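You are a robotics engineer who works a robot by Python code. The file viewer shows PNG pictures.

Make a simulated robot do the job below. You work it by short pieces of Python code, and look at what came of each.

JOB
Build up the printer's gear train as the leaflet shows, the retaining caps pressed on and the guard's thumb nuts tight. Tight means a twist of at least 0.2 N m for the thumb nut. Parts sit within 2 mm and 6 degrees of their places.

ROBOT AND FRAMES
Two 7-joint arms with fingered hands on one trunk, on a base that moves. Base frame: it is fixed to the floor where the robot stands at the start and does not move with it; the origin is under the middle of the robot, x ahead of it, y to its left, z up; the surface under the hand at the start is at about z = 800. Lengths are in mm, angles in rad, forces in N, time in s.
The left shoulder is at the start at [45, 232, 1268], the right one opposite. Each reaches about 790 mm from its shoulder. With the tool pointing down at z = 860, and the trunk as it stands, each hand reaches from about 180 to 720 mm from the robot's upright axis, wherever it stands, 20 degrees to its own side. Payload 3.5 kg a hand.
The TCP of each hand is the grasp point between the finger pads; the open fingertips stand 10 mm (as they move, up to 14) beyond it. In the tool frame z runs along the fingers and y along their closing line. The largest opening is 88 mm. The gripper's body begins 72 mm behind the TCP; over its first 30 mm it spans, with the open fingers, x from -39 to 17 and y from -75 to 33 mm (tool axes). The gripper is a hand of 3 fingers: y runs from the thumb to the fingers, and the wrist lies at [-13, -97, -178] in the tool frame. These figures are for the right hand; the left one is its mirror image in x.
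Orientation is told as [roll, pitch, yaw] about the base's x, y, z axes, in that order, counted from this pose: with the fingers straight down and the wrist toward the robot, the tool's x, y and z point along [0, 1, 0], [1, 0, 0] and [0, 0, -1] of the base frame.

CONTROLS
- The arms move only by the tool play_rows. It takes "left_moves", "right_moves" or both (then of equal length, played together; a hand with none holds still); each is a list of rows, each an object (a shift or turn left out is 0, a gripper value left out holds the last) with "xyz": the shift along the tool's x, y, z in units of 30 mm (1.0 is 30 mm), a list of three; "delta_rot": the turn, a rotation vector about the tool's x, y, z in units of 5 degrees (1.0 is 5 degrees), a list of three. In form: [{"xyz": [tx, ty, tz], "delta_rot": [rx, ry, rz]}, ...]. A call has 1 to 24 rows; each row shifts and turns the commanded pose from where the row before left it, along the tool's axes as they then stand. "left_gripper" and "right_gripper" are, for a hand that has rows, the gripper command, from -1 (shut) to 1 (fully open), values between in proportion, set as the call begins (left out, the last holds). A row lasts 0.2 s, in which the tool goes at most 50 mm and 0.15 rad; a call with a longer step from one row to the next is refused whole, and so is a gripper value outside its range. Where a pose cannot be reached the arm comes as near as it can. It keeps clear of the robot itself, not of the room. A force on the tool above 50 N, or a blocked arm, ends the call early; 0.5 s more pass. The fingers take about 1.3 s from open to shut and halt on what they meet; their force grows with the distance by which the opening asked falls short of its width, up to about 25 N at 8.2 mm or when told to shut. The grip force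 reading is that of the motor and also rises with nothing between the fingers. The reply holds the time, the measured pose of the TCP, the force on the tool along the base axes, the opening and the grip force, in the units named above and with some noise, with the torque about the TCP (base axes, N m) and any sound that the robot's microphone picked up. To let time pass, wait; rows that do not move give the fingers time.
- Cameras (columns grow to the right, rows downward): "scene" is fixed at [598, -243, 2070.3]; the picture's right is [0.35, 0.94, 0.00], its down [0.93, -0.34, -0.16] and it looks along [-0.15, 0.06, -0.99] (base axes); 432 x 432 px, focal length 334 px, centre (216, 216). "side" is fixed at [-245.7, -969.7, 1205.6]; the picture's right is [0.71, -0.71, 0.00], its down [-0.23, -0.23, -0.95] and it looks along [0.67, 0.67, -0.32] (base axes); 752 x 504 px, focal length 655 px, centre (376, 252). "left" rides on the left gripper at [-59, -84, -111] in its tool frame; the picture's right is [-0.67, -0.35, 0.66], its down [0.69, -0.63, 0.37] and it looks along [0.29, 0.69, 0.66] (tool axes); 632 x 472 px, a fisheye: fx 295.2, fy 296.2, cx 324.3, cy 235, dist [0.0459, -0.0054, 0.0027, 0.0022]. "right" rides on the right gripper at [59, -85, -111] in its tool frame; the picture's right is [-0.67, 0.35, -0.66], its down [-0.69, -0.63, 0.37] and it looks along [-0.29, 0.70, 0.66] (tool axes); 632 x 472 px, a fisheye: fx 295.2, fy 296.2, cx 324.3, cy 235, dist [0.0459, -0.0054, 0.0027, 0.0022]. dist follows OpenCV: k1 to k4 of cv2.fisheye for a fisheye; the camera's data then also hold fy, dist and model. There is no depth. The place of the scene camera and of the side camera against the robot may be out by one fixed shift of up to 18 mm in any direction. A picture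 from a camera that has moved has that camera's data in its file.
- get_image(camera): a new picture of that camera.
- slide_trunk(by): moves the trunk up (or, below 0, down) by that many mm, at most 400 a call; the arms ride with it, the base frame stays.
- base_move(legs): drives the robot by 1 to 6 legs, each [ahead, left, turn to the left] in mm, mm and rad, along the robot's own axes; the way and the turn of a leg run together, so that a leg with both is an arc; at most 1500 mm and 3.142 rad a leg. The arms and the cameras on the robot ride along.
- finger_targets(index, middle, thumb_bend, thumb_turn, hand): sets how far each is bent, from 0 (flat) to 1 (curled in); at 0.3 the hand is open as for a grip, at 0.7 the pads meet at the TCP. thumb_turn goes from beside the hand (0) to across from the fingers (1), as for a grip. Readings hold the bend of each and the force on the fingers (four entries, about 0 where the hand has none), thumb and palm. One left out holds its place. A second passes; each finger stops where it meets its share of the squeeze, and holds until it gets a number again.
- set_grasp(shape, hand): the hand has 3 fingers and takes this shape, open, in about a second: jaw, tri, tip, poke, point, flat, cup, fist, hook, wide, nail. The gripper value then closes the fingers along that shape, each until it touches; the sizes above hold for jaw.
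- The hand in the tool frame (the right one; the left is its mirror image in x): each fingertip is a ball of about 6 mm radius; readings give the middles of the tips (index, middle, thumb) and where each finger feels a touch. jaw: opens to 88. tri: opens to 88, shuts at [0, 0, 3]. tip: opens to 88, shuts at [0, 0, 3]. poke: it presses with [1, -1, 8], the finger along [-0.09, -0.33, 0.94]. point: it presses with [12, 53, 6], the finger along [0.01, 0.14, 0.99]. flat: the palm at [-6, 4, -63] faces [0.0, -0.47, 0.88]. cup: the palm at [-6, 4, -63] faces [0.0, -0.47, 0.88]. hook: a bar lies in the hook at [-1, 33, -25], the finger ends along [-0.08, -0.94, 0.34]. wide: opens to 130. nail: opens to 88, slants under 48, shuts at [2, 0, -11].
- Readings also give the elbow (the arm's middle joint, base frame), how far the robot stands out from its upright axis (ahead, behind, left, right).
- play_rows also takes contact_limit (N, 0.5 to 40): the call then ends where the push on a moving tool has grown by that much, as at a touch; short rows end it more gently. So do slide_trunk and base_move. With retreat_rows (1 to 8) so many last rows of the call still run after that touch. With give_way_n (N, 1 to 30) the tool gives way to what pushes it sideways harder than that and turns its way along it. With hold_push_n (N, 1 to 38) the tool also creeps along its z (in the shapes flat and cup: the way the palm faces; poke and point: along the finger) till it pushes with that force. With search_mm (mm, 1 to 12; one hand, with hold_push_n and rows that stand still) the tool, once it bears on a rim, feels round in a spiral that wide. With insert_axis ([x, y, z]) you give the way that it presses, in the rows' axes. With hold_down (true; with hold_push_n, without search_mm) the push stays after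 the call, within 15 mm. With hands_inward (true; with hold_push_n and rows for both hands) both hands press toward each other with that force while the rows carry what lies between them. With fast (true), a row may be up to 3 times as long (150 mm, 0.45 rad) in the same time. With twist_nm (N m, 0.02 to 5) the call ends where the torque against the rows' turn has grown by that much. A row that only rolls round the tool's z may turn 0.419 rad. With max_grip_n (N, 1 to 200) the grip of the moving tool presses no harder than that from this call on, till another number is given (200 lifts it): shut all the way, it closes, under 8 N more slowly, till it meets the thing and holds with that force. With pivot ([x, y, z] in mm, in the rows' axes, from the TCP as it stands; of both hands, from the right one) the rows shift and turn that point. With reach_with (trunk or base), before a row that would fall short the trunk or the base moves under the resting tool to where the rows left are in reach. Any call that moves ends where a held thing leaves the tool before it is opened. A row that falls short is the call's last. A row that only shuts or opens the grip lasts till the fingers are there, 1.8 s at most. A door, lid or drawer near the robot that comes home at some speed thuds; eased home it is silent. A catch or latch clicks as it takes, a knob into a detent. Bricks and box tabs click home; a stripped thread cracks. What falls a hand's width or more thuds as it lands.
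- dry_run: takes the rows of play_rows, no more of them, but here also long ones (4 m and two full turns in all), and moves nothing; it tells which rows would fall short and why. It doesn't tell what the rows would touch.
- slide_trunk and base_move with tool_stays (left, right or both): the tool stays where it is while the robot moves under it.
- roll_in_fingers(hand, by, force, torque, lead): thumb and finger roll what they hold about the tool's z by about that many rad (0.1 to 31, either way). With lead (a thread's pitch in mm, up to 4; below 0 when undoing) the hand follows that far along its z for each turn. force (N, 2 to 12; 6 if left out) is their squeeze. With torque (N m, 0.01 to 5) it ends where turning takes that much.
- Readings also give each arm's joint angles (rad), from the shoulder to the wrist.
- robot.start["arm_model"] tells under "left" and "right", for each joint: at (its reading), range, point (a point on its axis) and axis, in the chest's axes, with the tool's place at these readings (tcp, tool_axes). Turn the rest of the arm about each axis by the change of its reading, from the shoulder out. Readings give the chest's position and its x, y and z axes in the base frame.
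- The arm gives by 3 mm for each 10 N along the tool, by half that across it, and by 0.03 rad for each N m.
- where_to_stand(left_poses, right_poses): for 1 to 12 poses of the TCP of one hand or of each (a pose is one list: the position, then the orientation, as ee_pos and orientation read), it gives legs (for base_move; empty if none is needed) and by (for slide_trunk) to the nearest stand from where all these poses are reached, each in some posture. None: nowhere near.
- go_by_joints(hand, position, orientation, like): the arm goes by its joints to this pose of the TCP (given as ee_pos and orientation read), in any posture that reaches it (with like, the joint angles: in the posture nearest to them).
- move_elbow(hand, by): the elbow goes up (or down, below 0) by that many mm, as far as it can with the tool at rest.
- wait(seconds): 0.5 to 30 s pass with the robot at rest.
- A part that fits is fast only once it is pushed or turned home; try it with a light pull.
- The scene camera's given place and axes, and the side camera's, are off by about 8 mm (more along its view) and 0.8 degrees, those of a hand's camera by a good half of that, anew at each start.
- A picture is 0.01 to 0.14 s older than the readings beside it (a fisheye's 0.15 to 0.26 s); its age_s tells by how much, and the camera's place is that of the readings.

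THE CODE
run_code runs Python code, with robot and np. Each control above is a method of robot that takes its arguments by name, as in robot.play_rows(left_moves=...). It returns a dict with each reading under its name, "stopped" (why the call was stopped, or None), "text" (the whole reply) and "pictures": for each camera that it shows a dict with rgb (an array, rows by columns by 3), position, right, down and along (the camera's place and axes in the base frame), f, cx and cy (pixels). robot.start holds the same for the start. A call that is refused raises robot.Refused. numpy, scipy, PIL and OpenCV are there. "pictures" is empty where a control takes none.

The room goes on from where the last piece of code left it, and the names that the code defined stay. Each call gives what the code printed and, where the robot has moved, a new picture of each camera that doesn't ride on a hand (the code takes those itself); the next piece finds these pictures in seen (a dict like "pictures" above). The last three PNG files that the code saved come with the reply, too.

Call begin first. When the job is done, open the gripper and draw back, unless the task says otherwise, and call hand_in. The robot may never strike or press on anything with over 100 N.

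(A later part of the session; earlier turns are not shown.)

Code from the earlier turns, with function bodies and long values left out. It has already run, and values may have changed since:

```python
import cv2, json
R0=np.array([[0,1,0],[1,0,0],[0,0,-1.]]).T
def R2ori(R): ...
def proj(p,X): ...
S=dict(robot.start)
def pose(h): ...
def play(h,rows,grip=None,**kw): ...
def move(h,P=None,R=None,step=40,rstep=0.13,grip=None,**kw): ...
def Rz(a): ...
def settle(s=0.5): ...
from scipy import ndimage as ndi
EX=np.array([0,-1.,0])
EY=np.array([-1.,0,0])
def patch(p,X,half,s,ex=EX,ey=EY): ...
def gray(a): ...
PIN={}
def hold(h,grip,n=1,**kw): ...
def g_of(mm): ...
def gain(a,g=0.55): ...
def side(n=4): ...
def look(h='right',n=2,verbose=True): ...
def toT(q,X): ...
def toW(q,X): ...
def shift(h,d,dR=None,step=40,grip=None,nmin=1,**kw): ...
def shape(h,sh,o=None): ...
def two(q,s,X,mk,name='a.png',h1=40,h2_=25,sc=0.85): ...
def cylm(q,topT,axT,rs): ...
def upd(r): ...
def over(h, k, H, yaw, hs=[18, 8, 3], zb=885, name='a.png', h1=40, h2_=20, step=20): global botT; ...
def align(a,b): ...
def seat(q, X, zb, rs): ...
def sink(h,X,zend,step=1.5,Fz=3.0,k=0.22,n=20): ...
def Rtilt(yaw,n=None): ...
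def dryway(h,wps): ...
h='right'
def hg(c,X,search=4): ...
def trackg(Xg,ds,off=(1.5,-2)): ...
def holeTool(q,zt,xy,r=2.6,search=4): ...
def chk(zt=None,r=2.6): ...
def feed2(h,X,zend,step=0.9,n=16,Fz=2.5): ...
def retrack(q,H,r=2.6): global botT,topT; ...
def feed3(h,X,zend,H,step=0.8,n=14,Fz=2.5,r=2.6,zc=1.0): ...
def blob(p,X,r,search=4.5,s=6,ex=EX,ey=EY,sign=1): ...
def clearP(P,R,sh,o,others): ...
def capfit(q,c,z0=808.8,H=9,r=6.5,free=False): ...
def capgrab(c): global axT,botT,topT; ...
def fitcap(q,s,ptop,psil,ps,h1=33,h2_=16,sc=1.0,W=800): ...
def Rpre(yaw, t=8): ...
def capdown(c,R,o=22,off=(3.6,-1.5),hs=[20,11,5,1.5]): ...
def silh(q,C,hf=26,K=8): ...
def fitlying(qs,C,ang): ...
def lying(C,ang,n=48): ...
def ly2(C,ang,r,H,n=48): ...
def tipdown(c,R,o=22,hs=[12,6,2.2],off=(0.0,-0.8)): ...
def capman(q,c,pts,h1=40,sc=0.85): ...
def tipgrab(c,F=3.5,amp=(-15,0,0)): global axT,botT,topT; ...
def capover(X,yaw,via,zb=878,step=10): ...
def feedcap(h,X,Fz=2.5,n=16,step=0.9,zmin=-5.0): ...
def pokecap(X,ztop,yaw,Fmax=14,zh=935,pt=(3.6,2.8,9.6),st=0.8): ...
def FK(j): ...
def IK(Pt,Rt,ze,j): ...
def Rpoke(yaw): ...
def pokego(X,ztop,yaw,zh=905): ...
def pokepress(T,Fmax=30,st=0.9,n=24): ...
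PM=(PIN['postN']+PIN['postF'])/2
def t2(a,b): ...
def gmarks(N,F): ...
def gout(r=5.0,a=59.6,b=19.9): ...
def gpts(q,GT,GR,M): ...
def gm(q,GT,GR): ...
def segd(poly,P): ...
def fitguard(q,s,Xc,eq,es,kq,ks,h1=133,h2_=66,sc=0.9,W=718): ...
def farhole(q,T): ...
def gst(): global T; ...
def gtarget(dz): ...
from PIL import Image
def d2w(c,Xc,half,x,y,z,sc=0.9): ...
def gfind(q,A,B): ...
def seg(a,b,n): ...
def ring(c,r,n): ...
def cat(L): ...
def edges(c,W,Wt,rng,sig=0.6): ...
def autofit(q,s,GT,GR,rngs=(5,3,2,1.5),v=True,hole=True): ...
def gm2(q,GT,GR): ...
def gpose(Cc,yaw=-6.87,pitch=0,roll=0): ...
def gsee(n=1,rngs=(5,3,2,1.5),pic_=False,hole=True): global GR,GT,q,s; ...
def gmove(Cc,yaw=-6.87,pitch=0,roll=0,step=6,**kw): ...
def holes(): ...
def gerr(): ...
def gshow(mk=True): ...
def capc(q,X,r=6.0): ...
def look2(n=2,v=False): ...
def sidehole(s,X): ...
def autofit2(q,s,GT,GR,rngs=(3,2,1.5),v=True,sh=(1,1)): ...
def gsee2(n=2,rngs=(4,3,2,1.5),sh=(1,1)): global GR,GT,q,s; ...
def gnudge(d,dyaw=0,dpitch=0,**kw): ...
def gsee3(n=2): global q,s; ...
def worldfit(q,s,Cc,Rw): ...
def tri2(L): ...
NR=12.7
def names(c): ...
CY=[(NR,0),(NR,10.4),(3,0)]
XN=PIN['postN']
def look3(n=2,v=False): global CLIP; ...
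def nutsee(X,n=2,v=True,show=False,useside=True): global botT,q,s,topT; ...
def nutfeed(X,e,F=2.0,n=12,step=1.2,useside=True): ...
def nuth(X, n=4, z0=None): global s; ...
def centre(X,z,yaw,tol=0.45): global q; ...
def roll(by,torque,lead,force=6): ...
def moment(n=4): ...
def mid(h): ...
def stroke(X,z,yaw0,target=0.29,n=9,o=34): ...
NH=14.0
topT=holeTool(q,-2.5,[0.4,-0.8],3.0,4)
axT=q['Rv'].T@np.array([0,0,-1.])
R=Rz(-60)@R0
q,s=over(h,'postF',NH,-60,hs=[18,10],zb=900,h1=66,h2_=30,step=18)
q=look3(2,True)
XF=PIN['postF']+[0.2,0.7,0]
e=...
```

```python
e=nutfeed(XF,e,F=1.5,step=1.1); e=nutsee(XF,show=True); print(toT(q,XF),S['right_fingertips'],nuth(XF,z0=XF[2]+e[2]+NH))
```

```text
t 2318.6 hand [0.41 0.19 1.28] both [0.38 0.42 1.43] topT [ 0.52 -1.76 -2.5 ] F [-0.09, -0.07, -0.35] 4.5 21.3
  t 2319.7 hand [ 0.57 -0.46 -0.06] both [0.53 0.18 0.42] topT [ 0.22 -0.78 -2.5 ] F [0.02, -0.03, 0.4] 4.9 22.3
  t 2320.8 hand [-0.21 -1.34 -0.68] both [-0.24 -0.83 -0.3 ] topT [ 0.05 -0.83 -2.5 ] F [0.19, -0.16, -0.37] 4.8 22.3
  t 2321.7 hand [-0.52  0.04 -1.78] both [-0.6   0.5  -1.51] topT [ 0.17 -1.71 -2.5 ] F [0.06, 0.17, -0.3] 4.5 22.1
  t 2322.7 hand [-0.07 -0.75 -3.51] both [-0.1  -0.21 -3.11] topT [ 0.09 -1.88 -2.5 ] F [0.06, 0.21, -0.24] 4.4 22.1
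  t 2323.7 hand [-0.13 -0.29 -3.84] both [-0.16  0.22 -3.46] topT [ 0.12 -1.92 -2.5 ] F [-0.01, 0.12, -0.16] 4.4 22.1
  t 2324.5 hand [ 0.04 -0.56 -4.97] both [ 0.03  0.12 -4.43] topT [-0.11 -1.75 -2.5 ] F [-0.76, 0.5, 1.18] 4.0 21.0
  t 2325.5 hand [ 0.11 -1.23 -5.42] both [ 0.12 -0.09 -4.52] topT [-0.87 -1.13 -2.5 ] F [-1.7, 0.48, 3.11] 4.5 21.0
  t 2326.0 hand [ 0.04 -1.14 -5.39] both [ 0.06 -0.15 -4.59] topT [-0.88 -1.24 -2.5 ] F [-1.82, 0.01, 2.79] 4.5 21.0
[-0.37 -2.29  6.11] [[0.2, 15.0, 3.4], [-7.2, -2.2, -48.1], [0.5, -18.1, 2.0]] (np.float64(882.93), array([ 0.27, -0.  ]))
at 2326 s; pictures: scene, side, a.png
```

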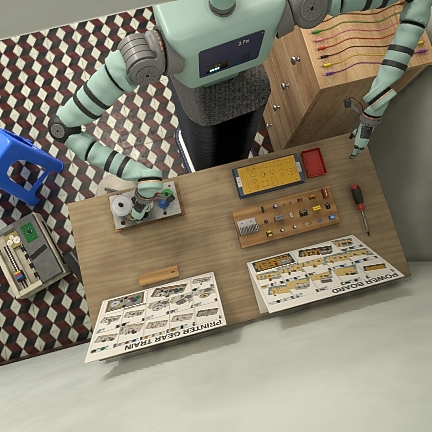

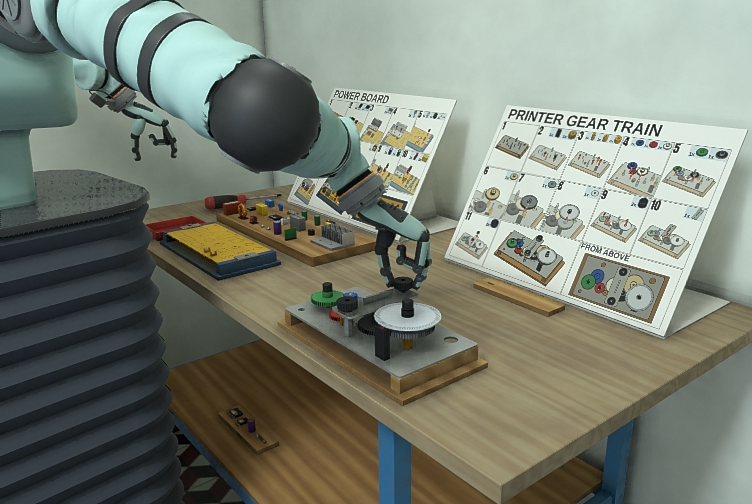

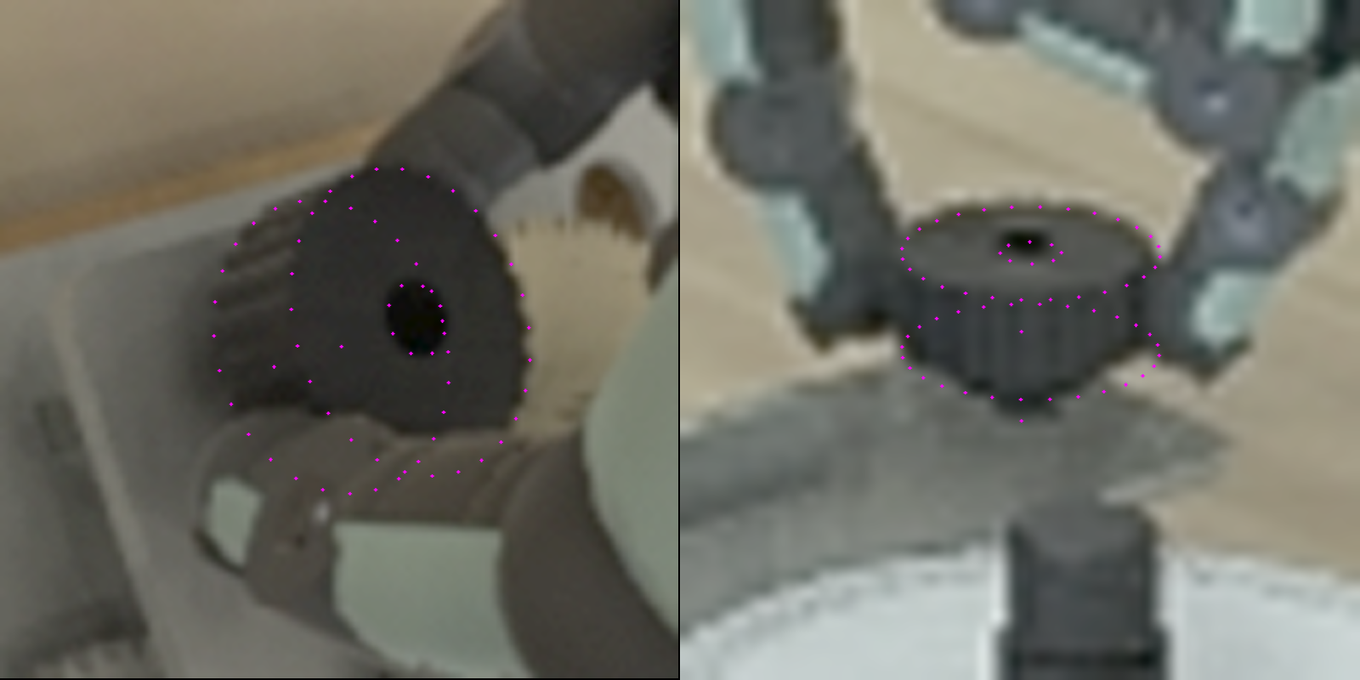

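```python
shift(h,[-0.4,0.2,0]); 
r=play(h,[{'xyz':[0,0,0],'delta_rot':[0,0,1.0]}]*5,None,hold_push_n=2.5,twist_nm=0.12,pivot=[0,-1.5,0]); print(r['stopped'],S['right_moment'],S['right_wrist_force'],S['right_elbow'])
hold(h,g_of(33),3); settle(); ZT=882.9; print(nuth(XF))
centre(XF,878.0,-65); print(nuth(XF))
r=roll(6.28,0.1,1.3); ZT=nuth(XF,z0=ZT-1.3)[0]; print(ZT)
q=look3(2); two(q,s,np.r_[XF[:2],875],seat(q,XF,ZT-10.4,[(NR,0),(NR,10.4),(3,10.4)]),'a.png',57,25)
```

```text
None [-0.04, 0.0, 0.03] [-0.6, 1.4, 1.9] [93.8, -493.3, 1092.6]
(np.float64(882.69), array([-0.05,  0.  ]))
  centred [-0.92 -0.1  -0.27] [0.37, -0.17, -0.12] [67.2, -508.0, 1112.5]
(np.float64(882.55), array([-0.05,  0.  ]))
['time: 2358.0', 'right_ee_pos: [348.5, -417.6, 880.3]', 'right_orientation: [0.002, 0.002, -1.134]', 'right_mean force: [0.81, -0.96, 0.17]', 'right_moment: [0.02, 0.05, -0.02]', 'right_opening: 22.6', 'right_finger forces: [0.0, 0.0, 0.1, 0.0, 0.1, 0.0]', 'right_fingertips: [[6.2, 19.5, 3.6], [-6.8, -3.4, -41.8], [-7.1, -19.4, 2.4]]', 'right_elbow: [71.3, -507.4, 1108.2]', 'stops so far: 2', 'fingers rolled: 6.283', 'strokes: 10']
881.17
at 2359 s; pictures: scene, side, a.png
```

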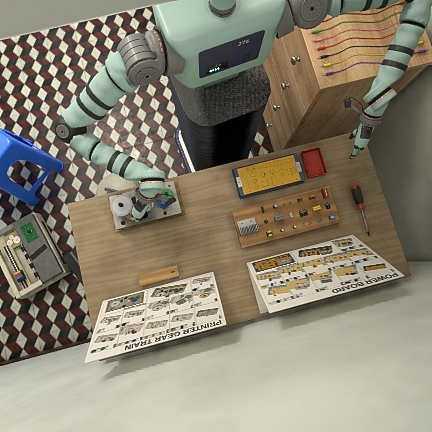

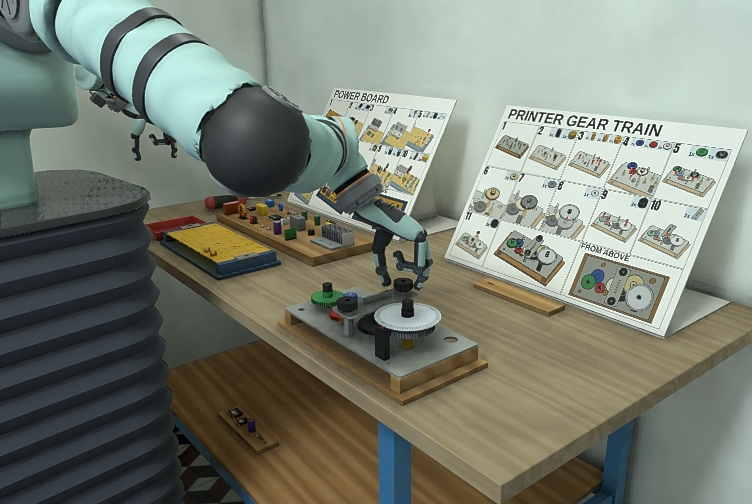

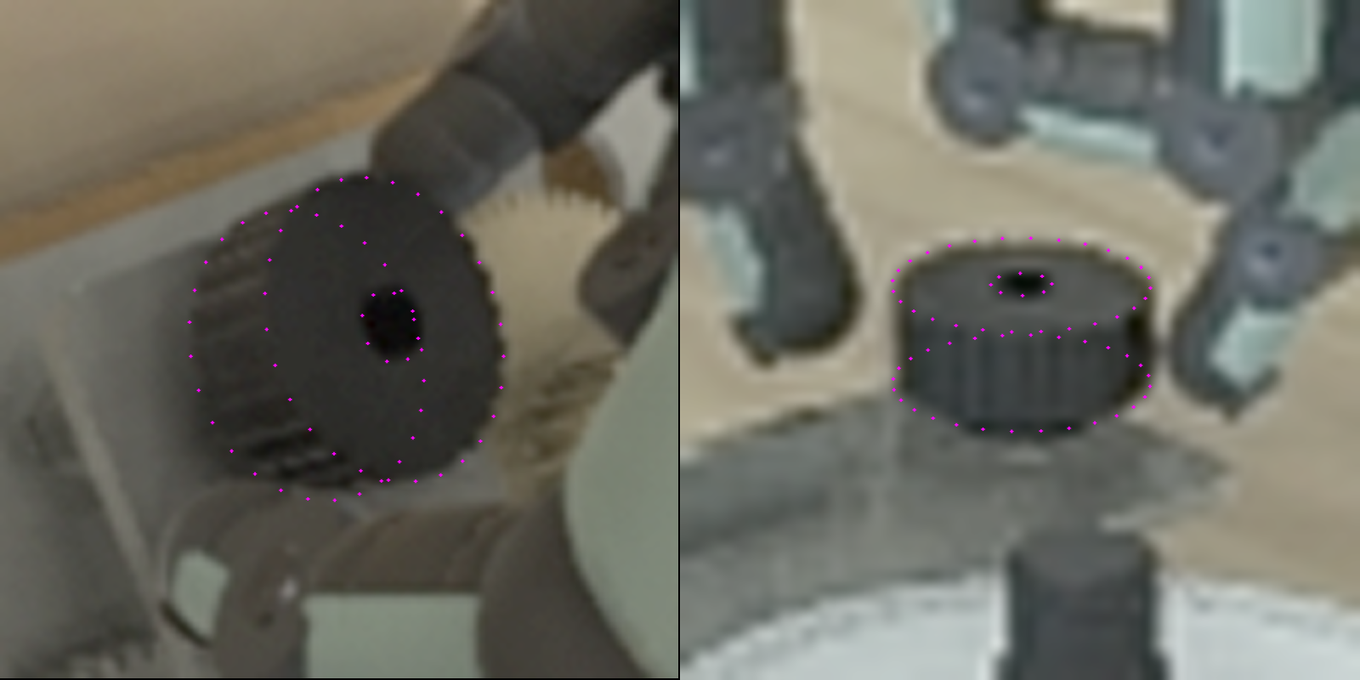

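```python
centre(XF,ZT-5,-65)
r=roll(14.5,0.1,1.3); ZT=nuth(XF,z0=ZT-2.6)[0]; print(ZT,nuth(XF))
q=look3(2); two(q,s,np.r_[XF[:2],875],seat(q,XF,ZT-10.4,[(NR,0),(NR,10.4),(3,10.4)]),'a.png',57,25)
```

```text
centred [-0.11  0.04 -0.33] [-0.17, 0.09, 0.05] [68.9, -505.7, 1111.0]
['time: 2412.9', 'right_ee_pos: [350.3, -418.3, 875.6]', 'right_orientation: [0.0, -0.004, -1.113]', 'right_moment: [0.01, 0.01, 0.01]', 'right_opening: 43.3', 'right_finger forces: [0.0, 0.0, 0.0, 0.1, 0.0, 0.0]', 'right_fingertips: [[-0.7, 26.5, 3.1], [-7.4, -3.2, -40.6], [0.6, -28.5, 2.1]]', 'right_elbow: [68.7, -508.4, 1109.5]', 'stops so far: 2', 'fingers rolled: 12.706', 'strokes: 19', 'stopped: the twist at the wrist rose to the torque asked for']
878.55 (np.float64(878.52), array([ 0.04, -0.  ]))
at 2414 s; pictures: scene, side, a.png
```

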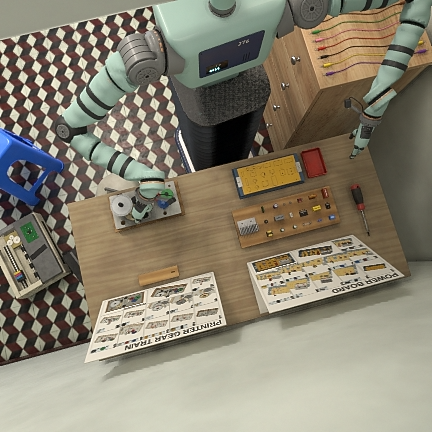

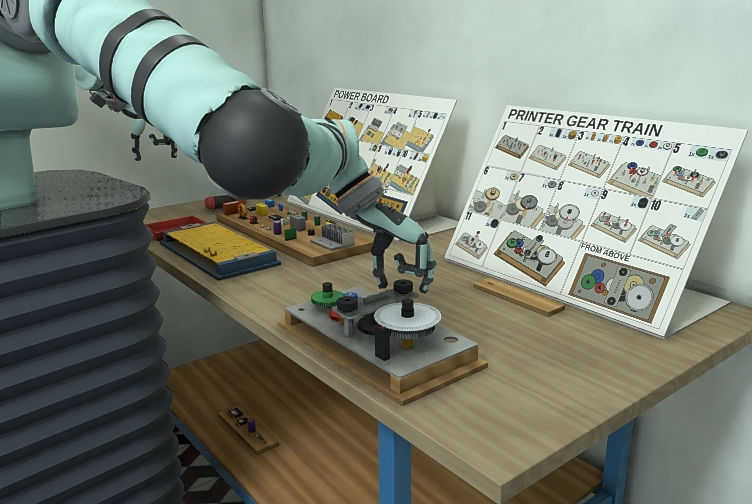

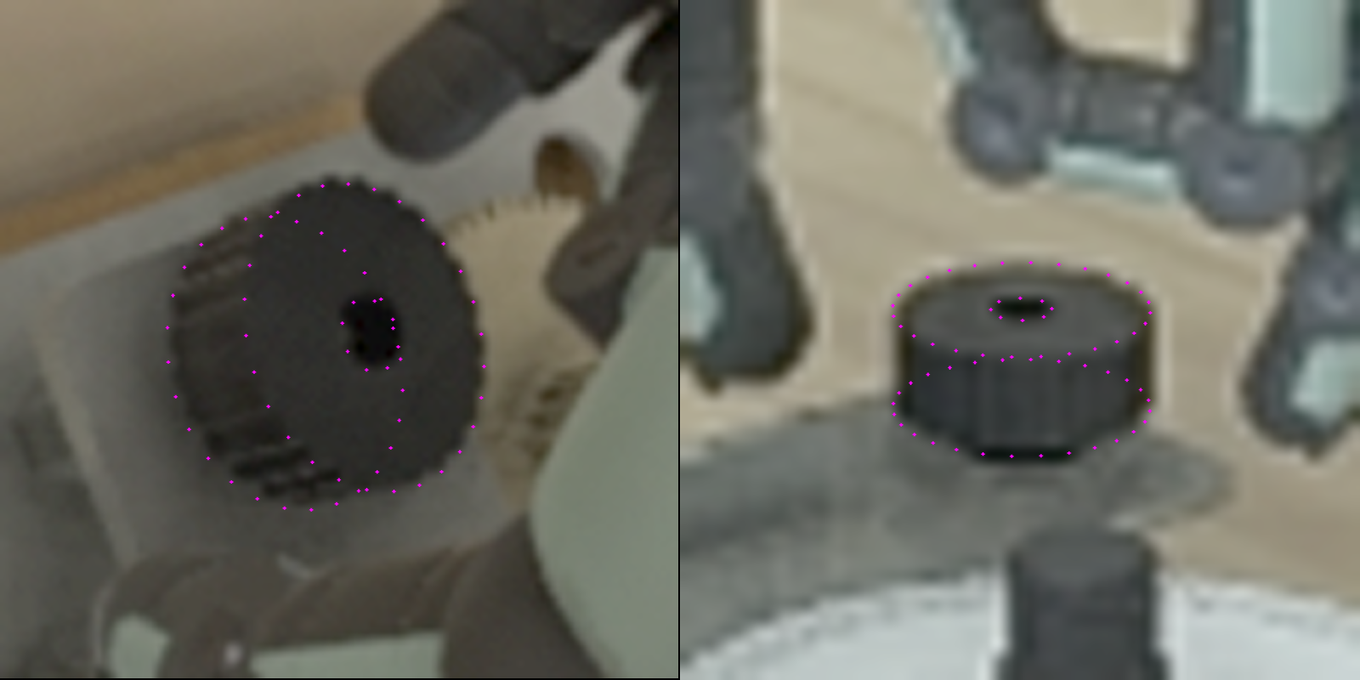

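```python
shift(h,[0,0,45],step=10); shape(h,'tri',34); move(h,[349,-418,893],Rz(-55)@R0,step=8); centre(XF,ZT+6,-55)
M=stroke(XF,ZT-5.3,-55,target=0.28)
```

```text
centred [ 0.03 -0.16  0.46] [0.29, -0.07, 0.07] [58.8, -516.2, 1126.5]
  centred [-0.04 -0.1   0.11] [-0.02, -0.03, -0.37] [58.7, -513.1, 1119.5]
M0 [-0.01 -0.01  0.  ]
15.5 [[7.1, 13.5, 2.5], [-7.5, 15.2, 3.1], [1.2, -15.4, 1.9]] [11.8, 13.5, 0.0, 0.0, 22.6, 0.0] [[5.2, 12.0, 2.8], [-6.9, 12.5, 2.6], [0.2, -11.8, 2.1]] [2.63, 1.8, -0.04] [-0.05 -0.04  0.03]
0 -3.8 [-0.03 -0.02  0.05] [4.98, 1.8, -0.39] [12.3, 13.5, 0.0, 0.1, 21.5, 0.0] [[7.2, 13.1, 3.2], [-7.1, 15.6, 3.3], [-0.9, -15.1, 2.3]] None
1 -7.9 [-0.03 -0.04  0.14] [6.48, 2.91, 0.37] [13.8, 15.4, 0.0, 0.1, 22.8, 0.1] [[7.2, 13.1, 3.2], [-6.4, 16.1, 2.5], [-0.9, -15.1, 2.3]] None
2 -12.0 [-0.01 -0.02  0.12] [4.01, 1.2, -0.02] [12.5, 14.0, 0.0, 0.0, 22.8, 0.1] [[7.2, 13.1, 3.2], [-6.2, 15.3, 2.9], [-0.6, -16.1, 1.4]] None
3 -15.5 [ 0.01 -0.01  0.17] [4.49, -0.86, 0.04] [13.2, 13.3, 0.0, 0.0, 21.3, 0.1] [[7.2, 13.1, 3.2], [-6.9, 15.0, 3.2], [1.6, -16.4, 1.6]] None
4 -19.8 [ 0.   -0.02  0.18] [4.22, -1.54, -0.19] [13.0, 13.9, 0.0, 0.1, 21.0, 0.0] [[7.2, 13.1, 3.2], [-6.9, 15.0, 3.2], [1.6, -16.4, 1.6]] None
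5 -23.5 [ 0.   -0.03  0.19] [3.74, -1.17, 0.08] [12.6, 14.0, 0.0, 0.0, 21.6, 0.0] [[7.2, 13.1, 3.2], [-6.9, 15.0, 3.2], [1.6, -16.4, 1.6]] None
6 -27.6 [ 0.03 -0.01  0.17] [0.42, 0.41, -0.3] [12.2, 12.5, 0.0, 0.0, 23.1, 0.0] [[9.1, 13.6, 3.6], [-6.1, 15.6, 3.0], [1.4, -15.6, 1.6]] None
7 -31.5 [ 0.   -0.01  0.17] [0.83, 0.6, 0.04] [12.1, 13.1, 0.0, 0.0, 23.3, 0.0] [[9.2, 13.3, 2.3], [-6.1, 15.6, 3.0], [1.3, -15.4, 1.9]] None
8 -35.6 [-0.   -0.01  0.22] [1.15, 0.31, -0.11] [12.3, 13.6, 0.0, 0.0, 23.4, 0.1] [[9.2, 13.3, 2.3], [-6.1, 15.6, 3.0], [1.3, -15.4, 1.9]] None
at 2457 s; pictures: scene, side
```

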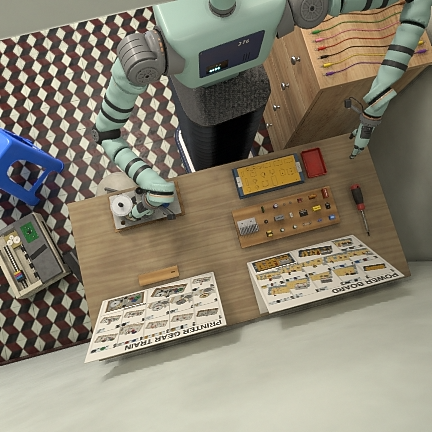

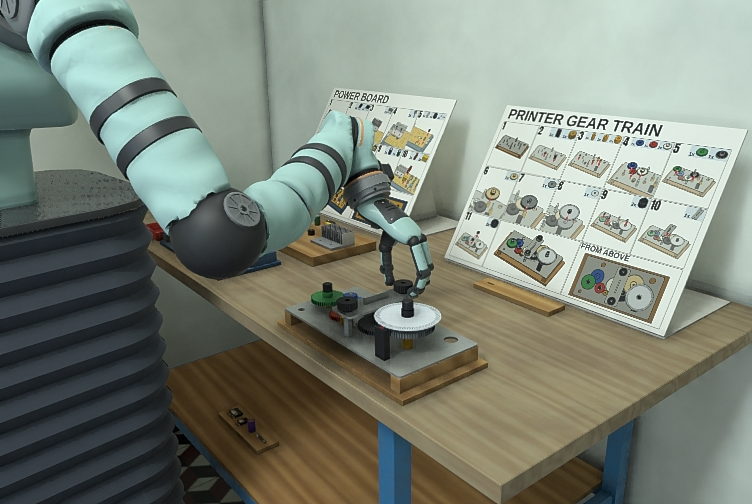

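```python
M=stroke(XF,ZT-5.3,-55,target=0.29)
```

```text
centred [ 0.2  -0.39 -0.41] [-0.27, 0.1, 0.03] [43.8, -503.3, 1093.2]
M0 [-0.01 -0.01  0.01]
17.1 [[7.8, 14.5, 2.8], [-7.7, 14.7, 3.1], [-0.2, -15.4, 1.8]] [6.9, 8.5, 0.1, 0.0, 15.5, 0.0] [[6.3, 10.7, 2.6], [-6.1, 12.0, 3.2], [0.0, -11.4, 2.2]] [-0.01, -0.32, 0.19] [-0.03  0.01 -0.03]
0 -4.0 [-0.04 -0.   -0.03] [0.63, 0.48, 0.38] [12.1, 14.1, 0.1, 0.1, 23.5, 0.0] [[8.0, 13.8, 2.9], [-6.9, 14.9, 3.4], [-0.1, -15.0, 1.9]] None
1 -7.8 [-0.03 -0.02  0.14] [2.03, 1.75, 0.38] [12.6, 10.5, 0.0, 0.0, 23.1, 0.0] [[8.0, 13.8, 2.9], [-9.9, 15.3, 3.2], [-1.2, -14.5, 2.1]] None
2 -11.5 [-0.    0.01  0.21] [2.74, 0.77, 0.3] [14.3, 11.0, 0.0, 0.1, 24.1, 0.1] [[7.9, 12.6, 3.5], [-9.9, 15.3, 3.2], [-1.2, -14.5, 2.1]] None
3 -15.8 [-0.04 -0.01  0.24] [2.73, -0.48, 0.12] [16.1, 11.8, 0.1, 0.0, 21.9, 0.0] [[5.9, 14.9, 3.5], [-8.4, 13.7, 2.2], [0.0, -15.7, 1.7]] None
4 -19.7 [-0.01 -0.02  0.22] [4.33, -0.12, 0.03] [16.3, 12.8, 0.0, 0.0, 23.0, 0.0] [[5.7, 14.1, 2.9], [-9.1, 14.9, 2.9], [-0.3, -15.1, 1.7]] None
5 -23.7 [-0.02 -0.03  0.23] [7.3, -0.95, 0.05] [17.2, 12.8, 0.1, 0.1, 22.0, 0.0] [[5.7, 14.1, 2.9], [-9.1, 15.3, 2.9], [-2.1, -14.7, 1.9]] None
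6 -27.6 [ 0.01 -0.05  0.25] [6.36, -1.1, 0.11] [18.5, 11.6, 0.1, 0.1, 22.9, 0.0] [[5.7, 14.1, 2.9], [-9.1, 15.3, 2.9], [-2.2, -16.4, 1.2]] None
7 -31.3 [-0.01 -0.03  0.26] [6.61, -2.14, 0.21] [19.3, 11.1, 0.0, 0.1, 22.5, 0.0] [[5.7, 14.1, 2.9], [-8.9, 14.1, 2.7], [-1.6, -16.2, 1.9]] None
8 -35.5 [-0.   -0.01  0.29] [5.38, -1.13, 0.33] [18.4, 11.5, 0.0, 0.1, 23.4, 0.0] [[5.7, 14.1, 2.9], [-8.9, 14.1, 2.7], [-1.6, -16.2, 1.9]] None
at 2491 s; pictures: scene, side
```

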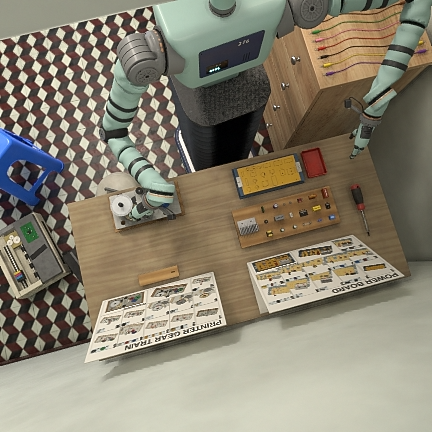

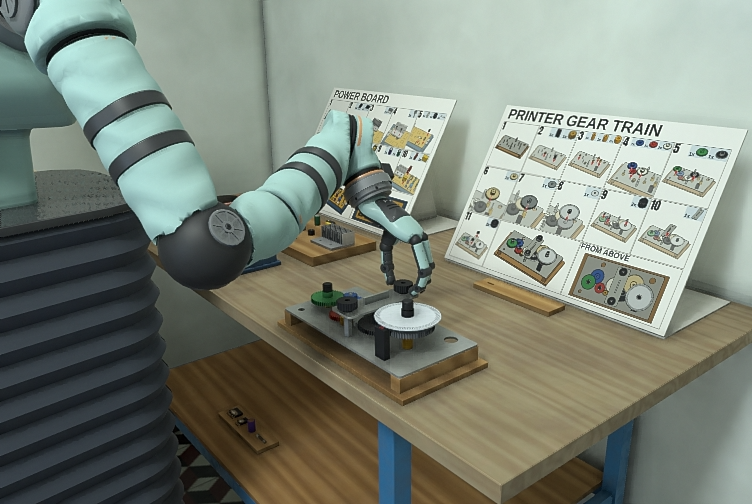

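```python
M=stroke(XF,ZT-5.3,-55,target=0.28,n=6)
shift(h,[0,0,30],step=8); shift(h,[0,0,50],step=25); print(S['right_elbow'],S['right_mean force'])
print(nuth(XF,z0=878.6),nuth(XN,z0=878.8))
```

```text
centred [-0.61  0.04  0.31] [-0.04, 0.12, -0.06] [34.8, -495.4, 1080.6]
M0 [-0.01 -0.01  0.01]
16.4 [[7.5, 13.8, 2.8], [-8.5, 14.3, 4.6], [1.0, -17.2, 2.7]] [5.6, 8.7, 0.0, 0.0, 14.8, 0.0] [[5.8, 10.8, 3.3], [-6.4, 10.9, 3.4], [0.0, -12.1, 2.6]] [-0.88, -0.57, -0.11] [ 0.01 -0.01  0.04]
0 -3.9 [-0.02 -0.02  0.1 ] [1.63, 0.89, 0.32] [14.3, 14.7, 0.0, 0.0, 24.4, 0.1] [[7.3, 14.4, 2.8], [-5.3, 13.8, 4.6], [-0.9, -16.6, 2.0]] None
1 -7.4 [-0.04 -0.03  0.19] [1.22, -0.11, 0.27] [13.1, 12.3, 0.0, 0.0, 24.3, 0.0] [[7.7, 15.4, 2.4], [-5.7, 14.4, 3.8], [-0.5, -16.9, 2.0]] None
2 -11.5 [-0.02 -0.02  0.24] [-0.72, 1.02, -0.09] [12.1, 10.8, 0.0, 0.0, 25.6, 0.0] [[8.0, 13.5, 2.9], [-6.8, 14.3, 3.9], [-0.9, -16.2, 1.8]] None
3 -15.7 [-0.03  0.01  0.16] [-8.42, -1.37, 1.31] [13.3, 13.0, 0.1, 0.1, 24.3, 0.0] [[7.6, 15.2, 3.0], [-7.8, 12.1, 2.6], [-0.3, -16.2, 1.3]] None
4 -19.7 [-0.06  0.02  0.22] [-7.61, -2.14, 1.1] [16.4, 13.7, 0.0, 0.1, 25.6, 0.0] [[5.8, 14.8, 2.7], [-7.8, 12.1, 2.6], [-0.9, -16.1, 1.9]] None
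5 -23.7 [-0.03  0.03  0.19] [-4.0, -1.03, 0.62] [15.1, 14.9, 0.0, 0.1, 22.4, 0.0] [[5.8, 14.8, 2.7], [-8.5, 13.3, 3.3], [1.4, -16.0, 1.8]] None
[86.5, -326.1, 960.6] [-0.18, 0.19, -0.1]
(np.float64(878.53), array([ 0.01, -0.  ])) (np.float64(878.83), array([-0.15,  0.  ]))
at 2523 s; pictures: scene, side
```

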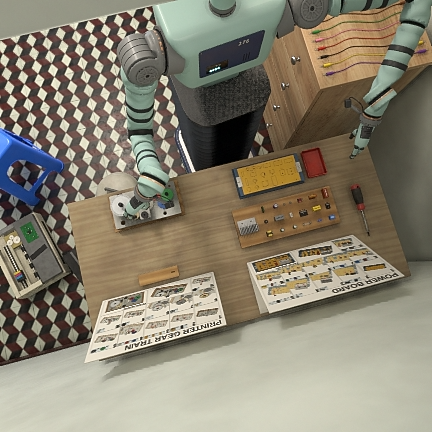

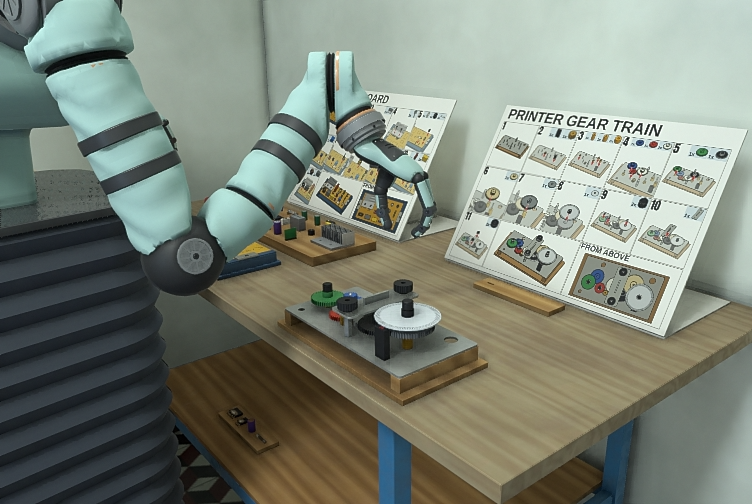

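```python
def unroll(q,X,zt):
    b=blob(q,np.r_[X[:2],zt],3.0,3); c=np.r_[X[:2],zt] if b is None else b[2]
    a=np.radians(np.arange(0,360,0.5)); zs=np.arange(1.0,8,0.25)
    W=c+np.stack([12.4*np.cos(a)[None]+0*zs[:,None],12.4*np.sin(a)[None]+0*zs[:,None],-zs[:,None]+0*a[None]],-1)
    p=proj(q,W.reshape(-1,3)); return ndi.map_coordinates(gray(q['rgb']).astype(float),[p[:,1],p[:,0]],order=3).reshape(W.shape[:2])
def stroke2(X,z,yaw0,n=7,o=34,target=0.3):
    hold(h,g_of(o),4); settle(); centre(X,z,yaw0); U=[unroll(look3(3),X,ZT)]
    hold(h,-1,4,max_grip_n=25); settle(2.5); print(S['right_finger forces'],S['right_mean force'],moment(2)); U.append(unroll(look3(3),X,ZT))
    y0=np.degrees(R2ori(pose(h)[1]))[2]
    for i in range(n):
        if np.linalg.norm(S['right_mean force'])>10: print('side load'); break
        r=play(h,[{'xyz':[0,0,0],'delta_rot':[0,0,0.3]}]*2,None,twist_nm=0.35); M=moment(3); U.append(unroll(look3(3),X,ZT))
        print(i,round(np.degrees(R2ori(pose(h)[1]))[2]-y0,1),M,S['right_mean force'],S['right_finger forces'],r['stopped'])
        if M[2]>=target or r['stopped']: break
    hold(h,g_of(o),4); settle(); U.append(unroll(look3(3),X,ZT)); return U
move(h,[349,-418,930],Rz(-55)@R0,step=15); r=upd(robot.move_elbow(hand=h,by=110)); print(S['right_elbow'])
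move(h,[349,-418,893],Rz(-55)@R0,step=10); centre(XF,ZT+6,-55)
U=stroke2(XF,ZT-5.3,-55)
def ushow(U):
    rows=[]
    for u in U:
        v=u[:,40:260]; v=v-ndi.gaussian_filter1d(v,24,axis=1); rows+= [np.clip(128+v/ (v.std()+1e-6)*50,0,255),np.full((2,v.shape[1]),255)]
    im=cv2.resize(np.vstack(rows).astype(np.uint8),None,fx=5,fy=3,interpolation=cv2.INTER_LINEAR); Image.fromarray(im).save('a.png')
ushow(U)
```

```text
[47.9, -514.5, 1118.4]
  centred [-0.34  0.01 -0.43] [0.43, -0.29, 0.03] [42.4, -499.8, 1101.6]
  centred [-0.34 -0.11  0.23] [0.06, 0.28, -0.17] [41.9, -500.3, 1092.1]
[6.8, 9.3, 0.0, 0.0, 14.8, 0.1] [0.49, -0.59, 0.01] [-0.04  0.   -0.01]
0 -2.9 [ 0.   -0.01  0.06] [-0.87, -1.03, -0.29] [12.3, 16.7, 0.0, 0.0, 23.7, 0.0] None
1 -5.8 [-0.02 -0.01  0.17] [0.59, -0.78, 0.02] [13.1, 15.0, 0.0, 0.0, 23.2, 0.1] None
2 -8.4 [-0.02 -0.03  0.12] [-5.14, -1.48, 0.05] [15.4, 16.8, 0.0, 0.0, 23.2, 0.1] None
3 -12.0 [-0.02  0.    0.13] [-4.37, -2.02, 0.3] [14.8, 14.4, 0.0, 0.0, 23.5, 0.0] None
4 -14.8 [-0.03  0.    0.15] [-5.14, -2.31, -0.25] [14.5, 12.0, 0.0, 0.0, 23.5, 0.0] None
5 -17.9 [-0.03 -0.03  0.1 ] [2.88, -0.76, 0.85] [13.7, 15.3, 0.0, 0.0, 22.3, 0.0] None
6 -21.3 [-0.04 -0.03 -0.04] [2.16, -0.01, 1.45] [11.2, 15.4, 0.0, 0.0, 23.6, 0.0] None
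at 2563 s; pictures: scene, side, a.png
```

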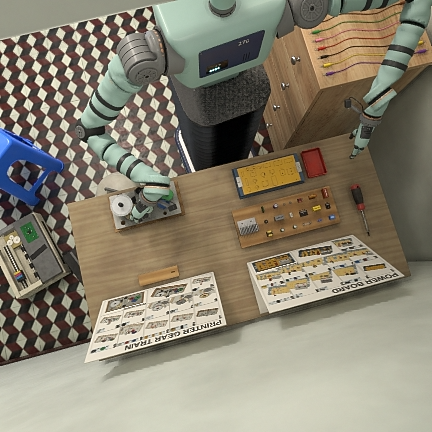

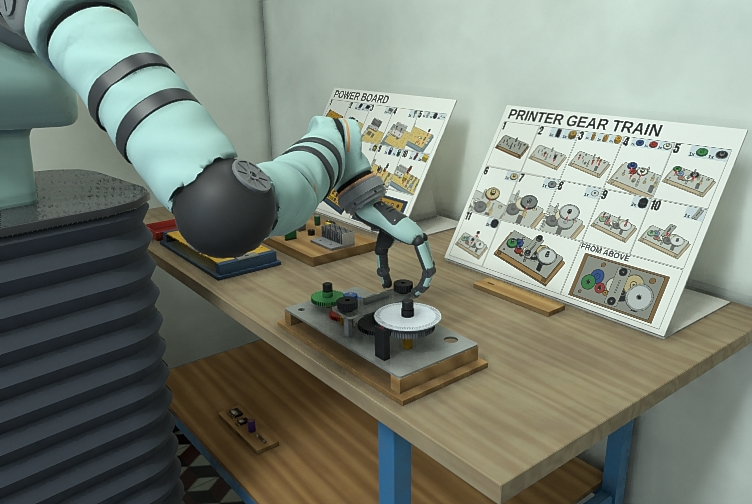

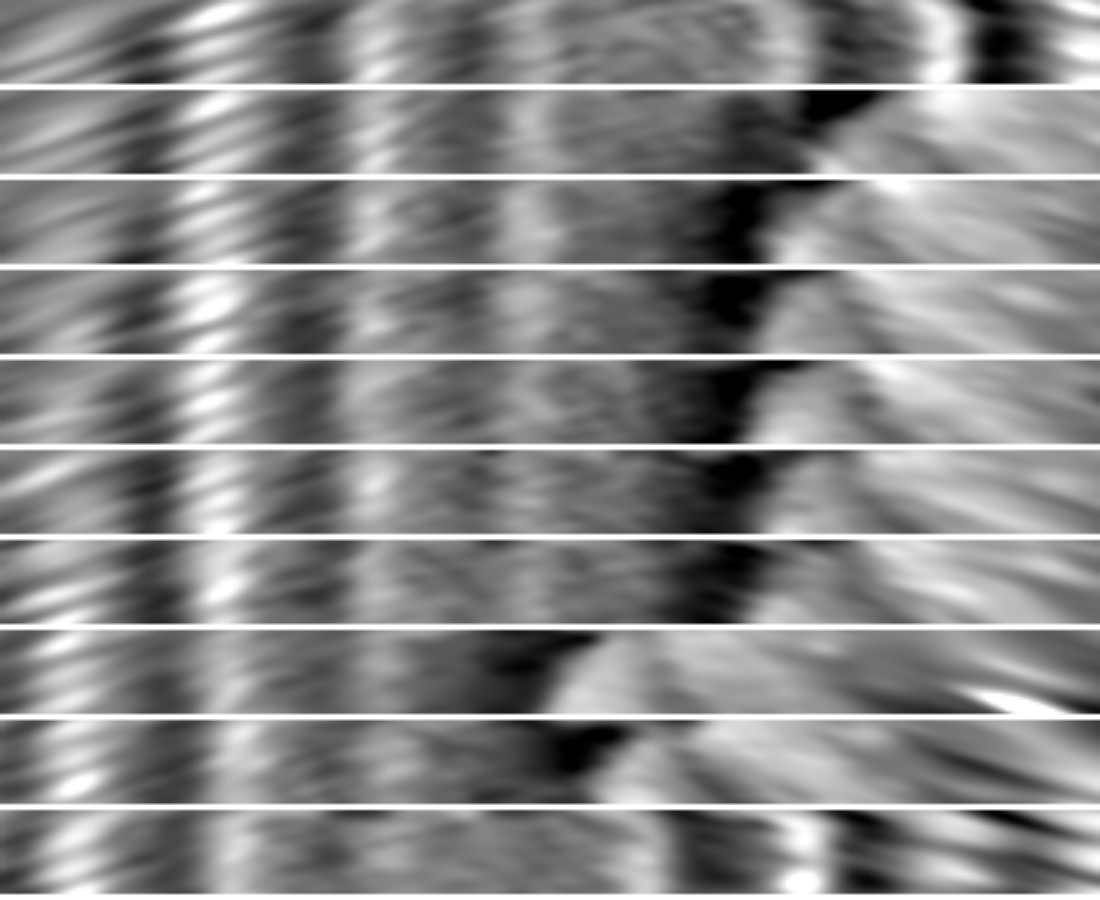

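```python
def stroke3(X,z,yaw0,tw=0.28,deg=30,o=34):
    hold(h,g_of(o),4); settle(); centre(X,z,yaw0); U=[unroll(look3(3),X,ZT)]
    hold(h,-1,4,max_grip_n=25); settle(1.0); hold(h,-1,4); settle(1.0); M0=moment(2); print(S['right_finger forces'],S['right_mean force'],M0)
    y0=np.degrees(R2ori(pose(h)[1]))[2]
    r=play(h,[{'xyz':[0,0,0],'delta_rot':[0,0,0.3]}]*int(deg/1.5),None,twist_nm=tw,contact_limit=14); m1=S['right_moment']; M=moment(3)
    print(round(np.degrees(R2ori(pose(h)[1]))[2]-y0,1),m1,M,S['right_mean force'],S['right_finger forces'],r['stopped']); U.append(unroll(look3(3),X,ZT))
    hold(h,g_of(o),4); settle(); centre(X,z,yaw0); U.append(unroll(look3(3),X,ZT)); return U
U=stroke3(XF,ZT-5.6,-55); ushow(U)
```

```text
centred [ 0.07 -0.27 -0.28] [-0.38, 0.14, 0.15] [42.8, -501.7, 1095.8]
[13.0, 12.3, 0.0, 0.0, 25.3, 0.1] [-0.41, 2.5, 0.11] [-0.01 -0.01  0.06]
-29.6 [0.02, 0.01, 0.3] [-0.01 -0.01  0.31] [7.04, 1.96, -0.11] [12.9, 14.4, 0.0, 0.0, 22.7, 0.1] None
  centred [-0.25  0.02  0.05] [-0.04, -0.15, -0.22] [43.7, -499.9, 1090.9]
at 2592 s; pictures: scene, side, a.png
```

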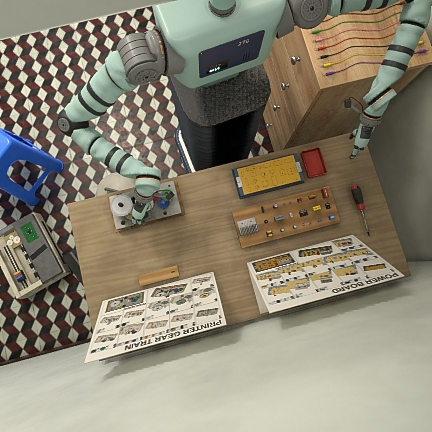

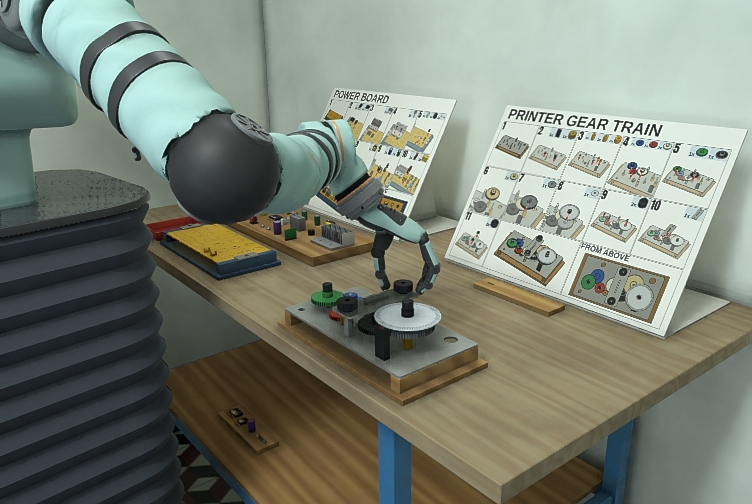

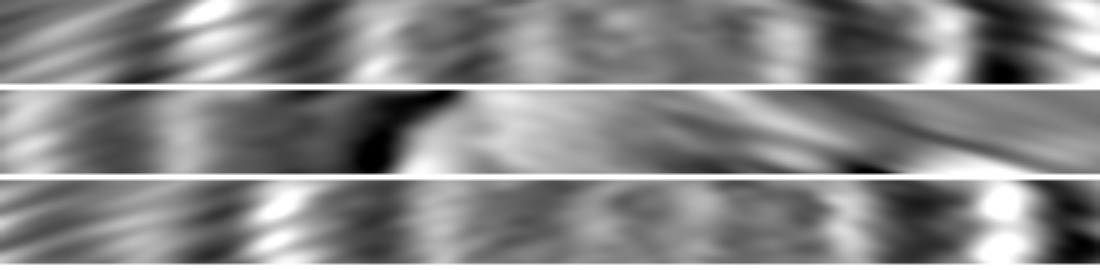

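```python
shift(h,[0,0,35],step=8)
move(h,[257.5,-408,915],Rz(-55)@R0,step=15); print(S['right_elbow'])
move(h,[257.5,-408,893],Rz(-55)@R0,step=8); ZT=878.8; centre(XN,ZT+6,-56)
U=stroke3(XN,ZT-5.6,-56,tw=0.29,deg=28); ushow(U)
```

```text
[-25.7, -520.6, 1138.6]
  centred [-0.19  0.41  0.22] [-0.12, 0.0, 0.03] [-23.2, -514.2, 1123.9]
  centred [0.09 0.03 0.41] [-0.19, -0.07, 0.09] [-25.9, -512.2, 1120.2]
[12.5, 12.0, 0.0, 0.0, 24.5, 0.1] [2.2, 1.62, 0.17] [-0.01 -0.04 -0.07]
-26.5 [-0.04, -0.02, 0.3] [ 0.   -0.03  0.29] [3.25, -2.63, 0.01] [19.8, 11.7, 0.0, 0.0, 22.4, 0.1] None
  centred [ 0.27 -0.37  0.43] [-0.39, -0.21, -0.37] [-51.6, -483.7, 1083.7]
at 2628 s; pictures: scene, side, a.png
```

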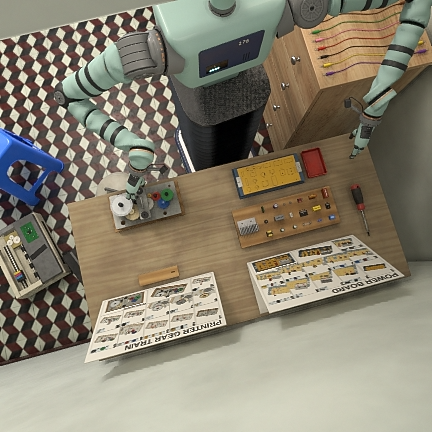

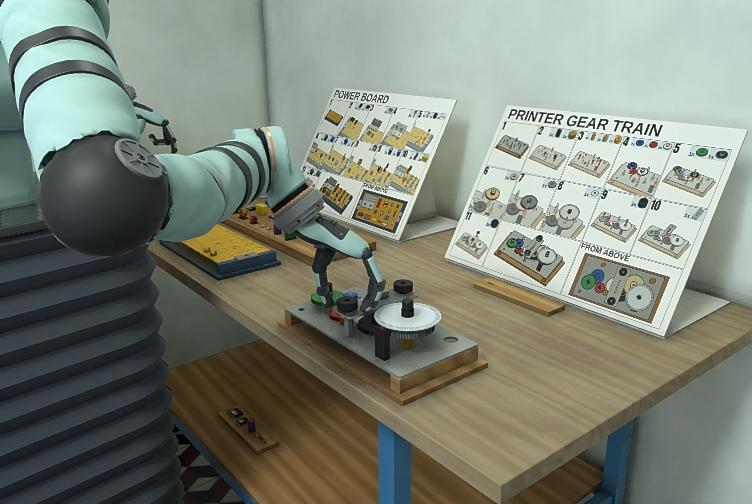

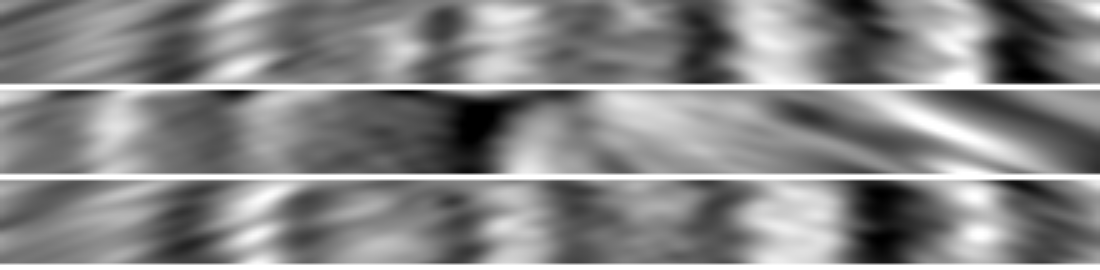

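```python
shift(h,[0,0,35],step=8); shape(h,'jaw',80)
move(h,[330,-470,960],Rz(-30)@R0,step=25); print(S['right_elbow'])
q=look3(4,False); s=side(6)
top=gain(patch(q,np.r_[PM[:2],850]+[0,0,0],140,3.6,EX,EY).astype(np.uint8),0.8); Image.fromarray(top).save('a.png')
Image.fromarray(cv2.resize(gain(s['rgb'],0.8)[265:410,270:500],None,fx=6,fy=6,interpolation=cv2.INTER_CUBIC)).save('b.png')
Image.fromarray(cv2.resize(gain(q['rgb'],0.8),None,fx=2.4,fy=2.4,interpolation=cv2.INTER_CUBIC)).save('c.png')
```

```text
[-26.5, -532.1, 1176.6]
at 2634 s; pictures: scene, side, a.png, b.png, c.png
```

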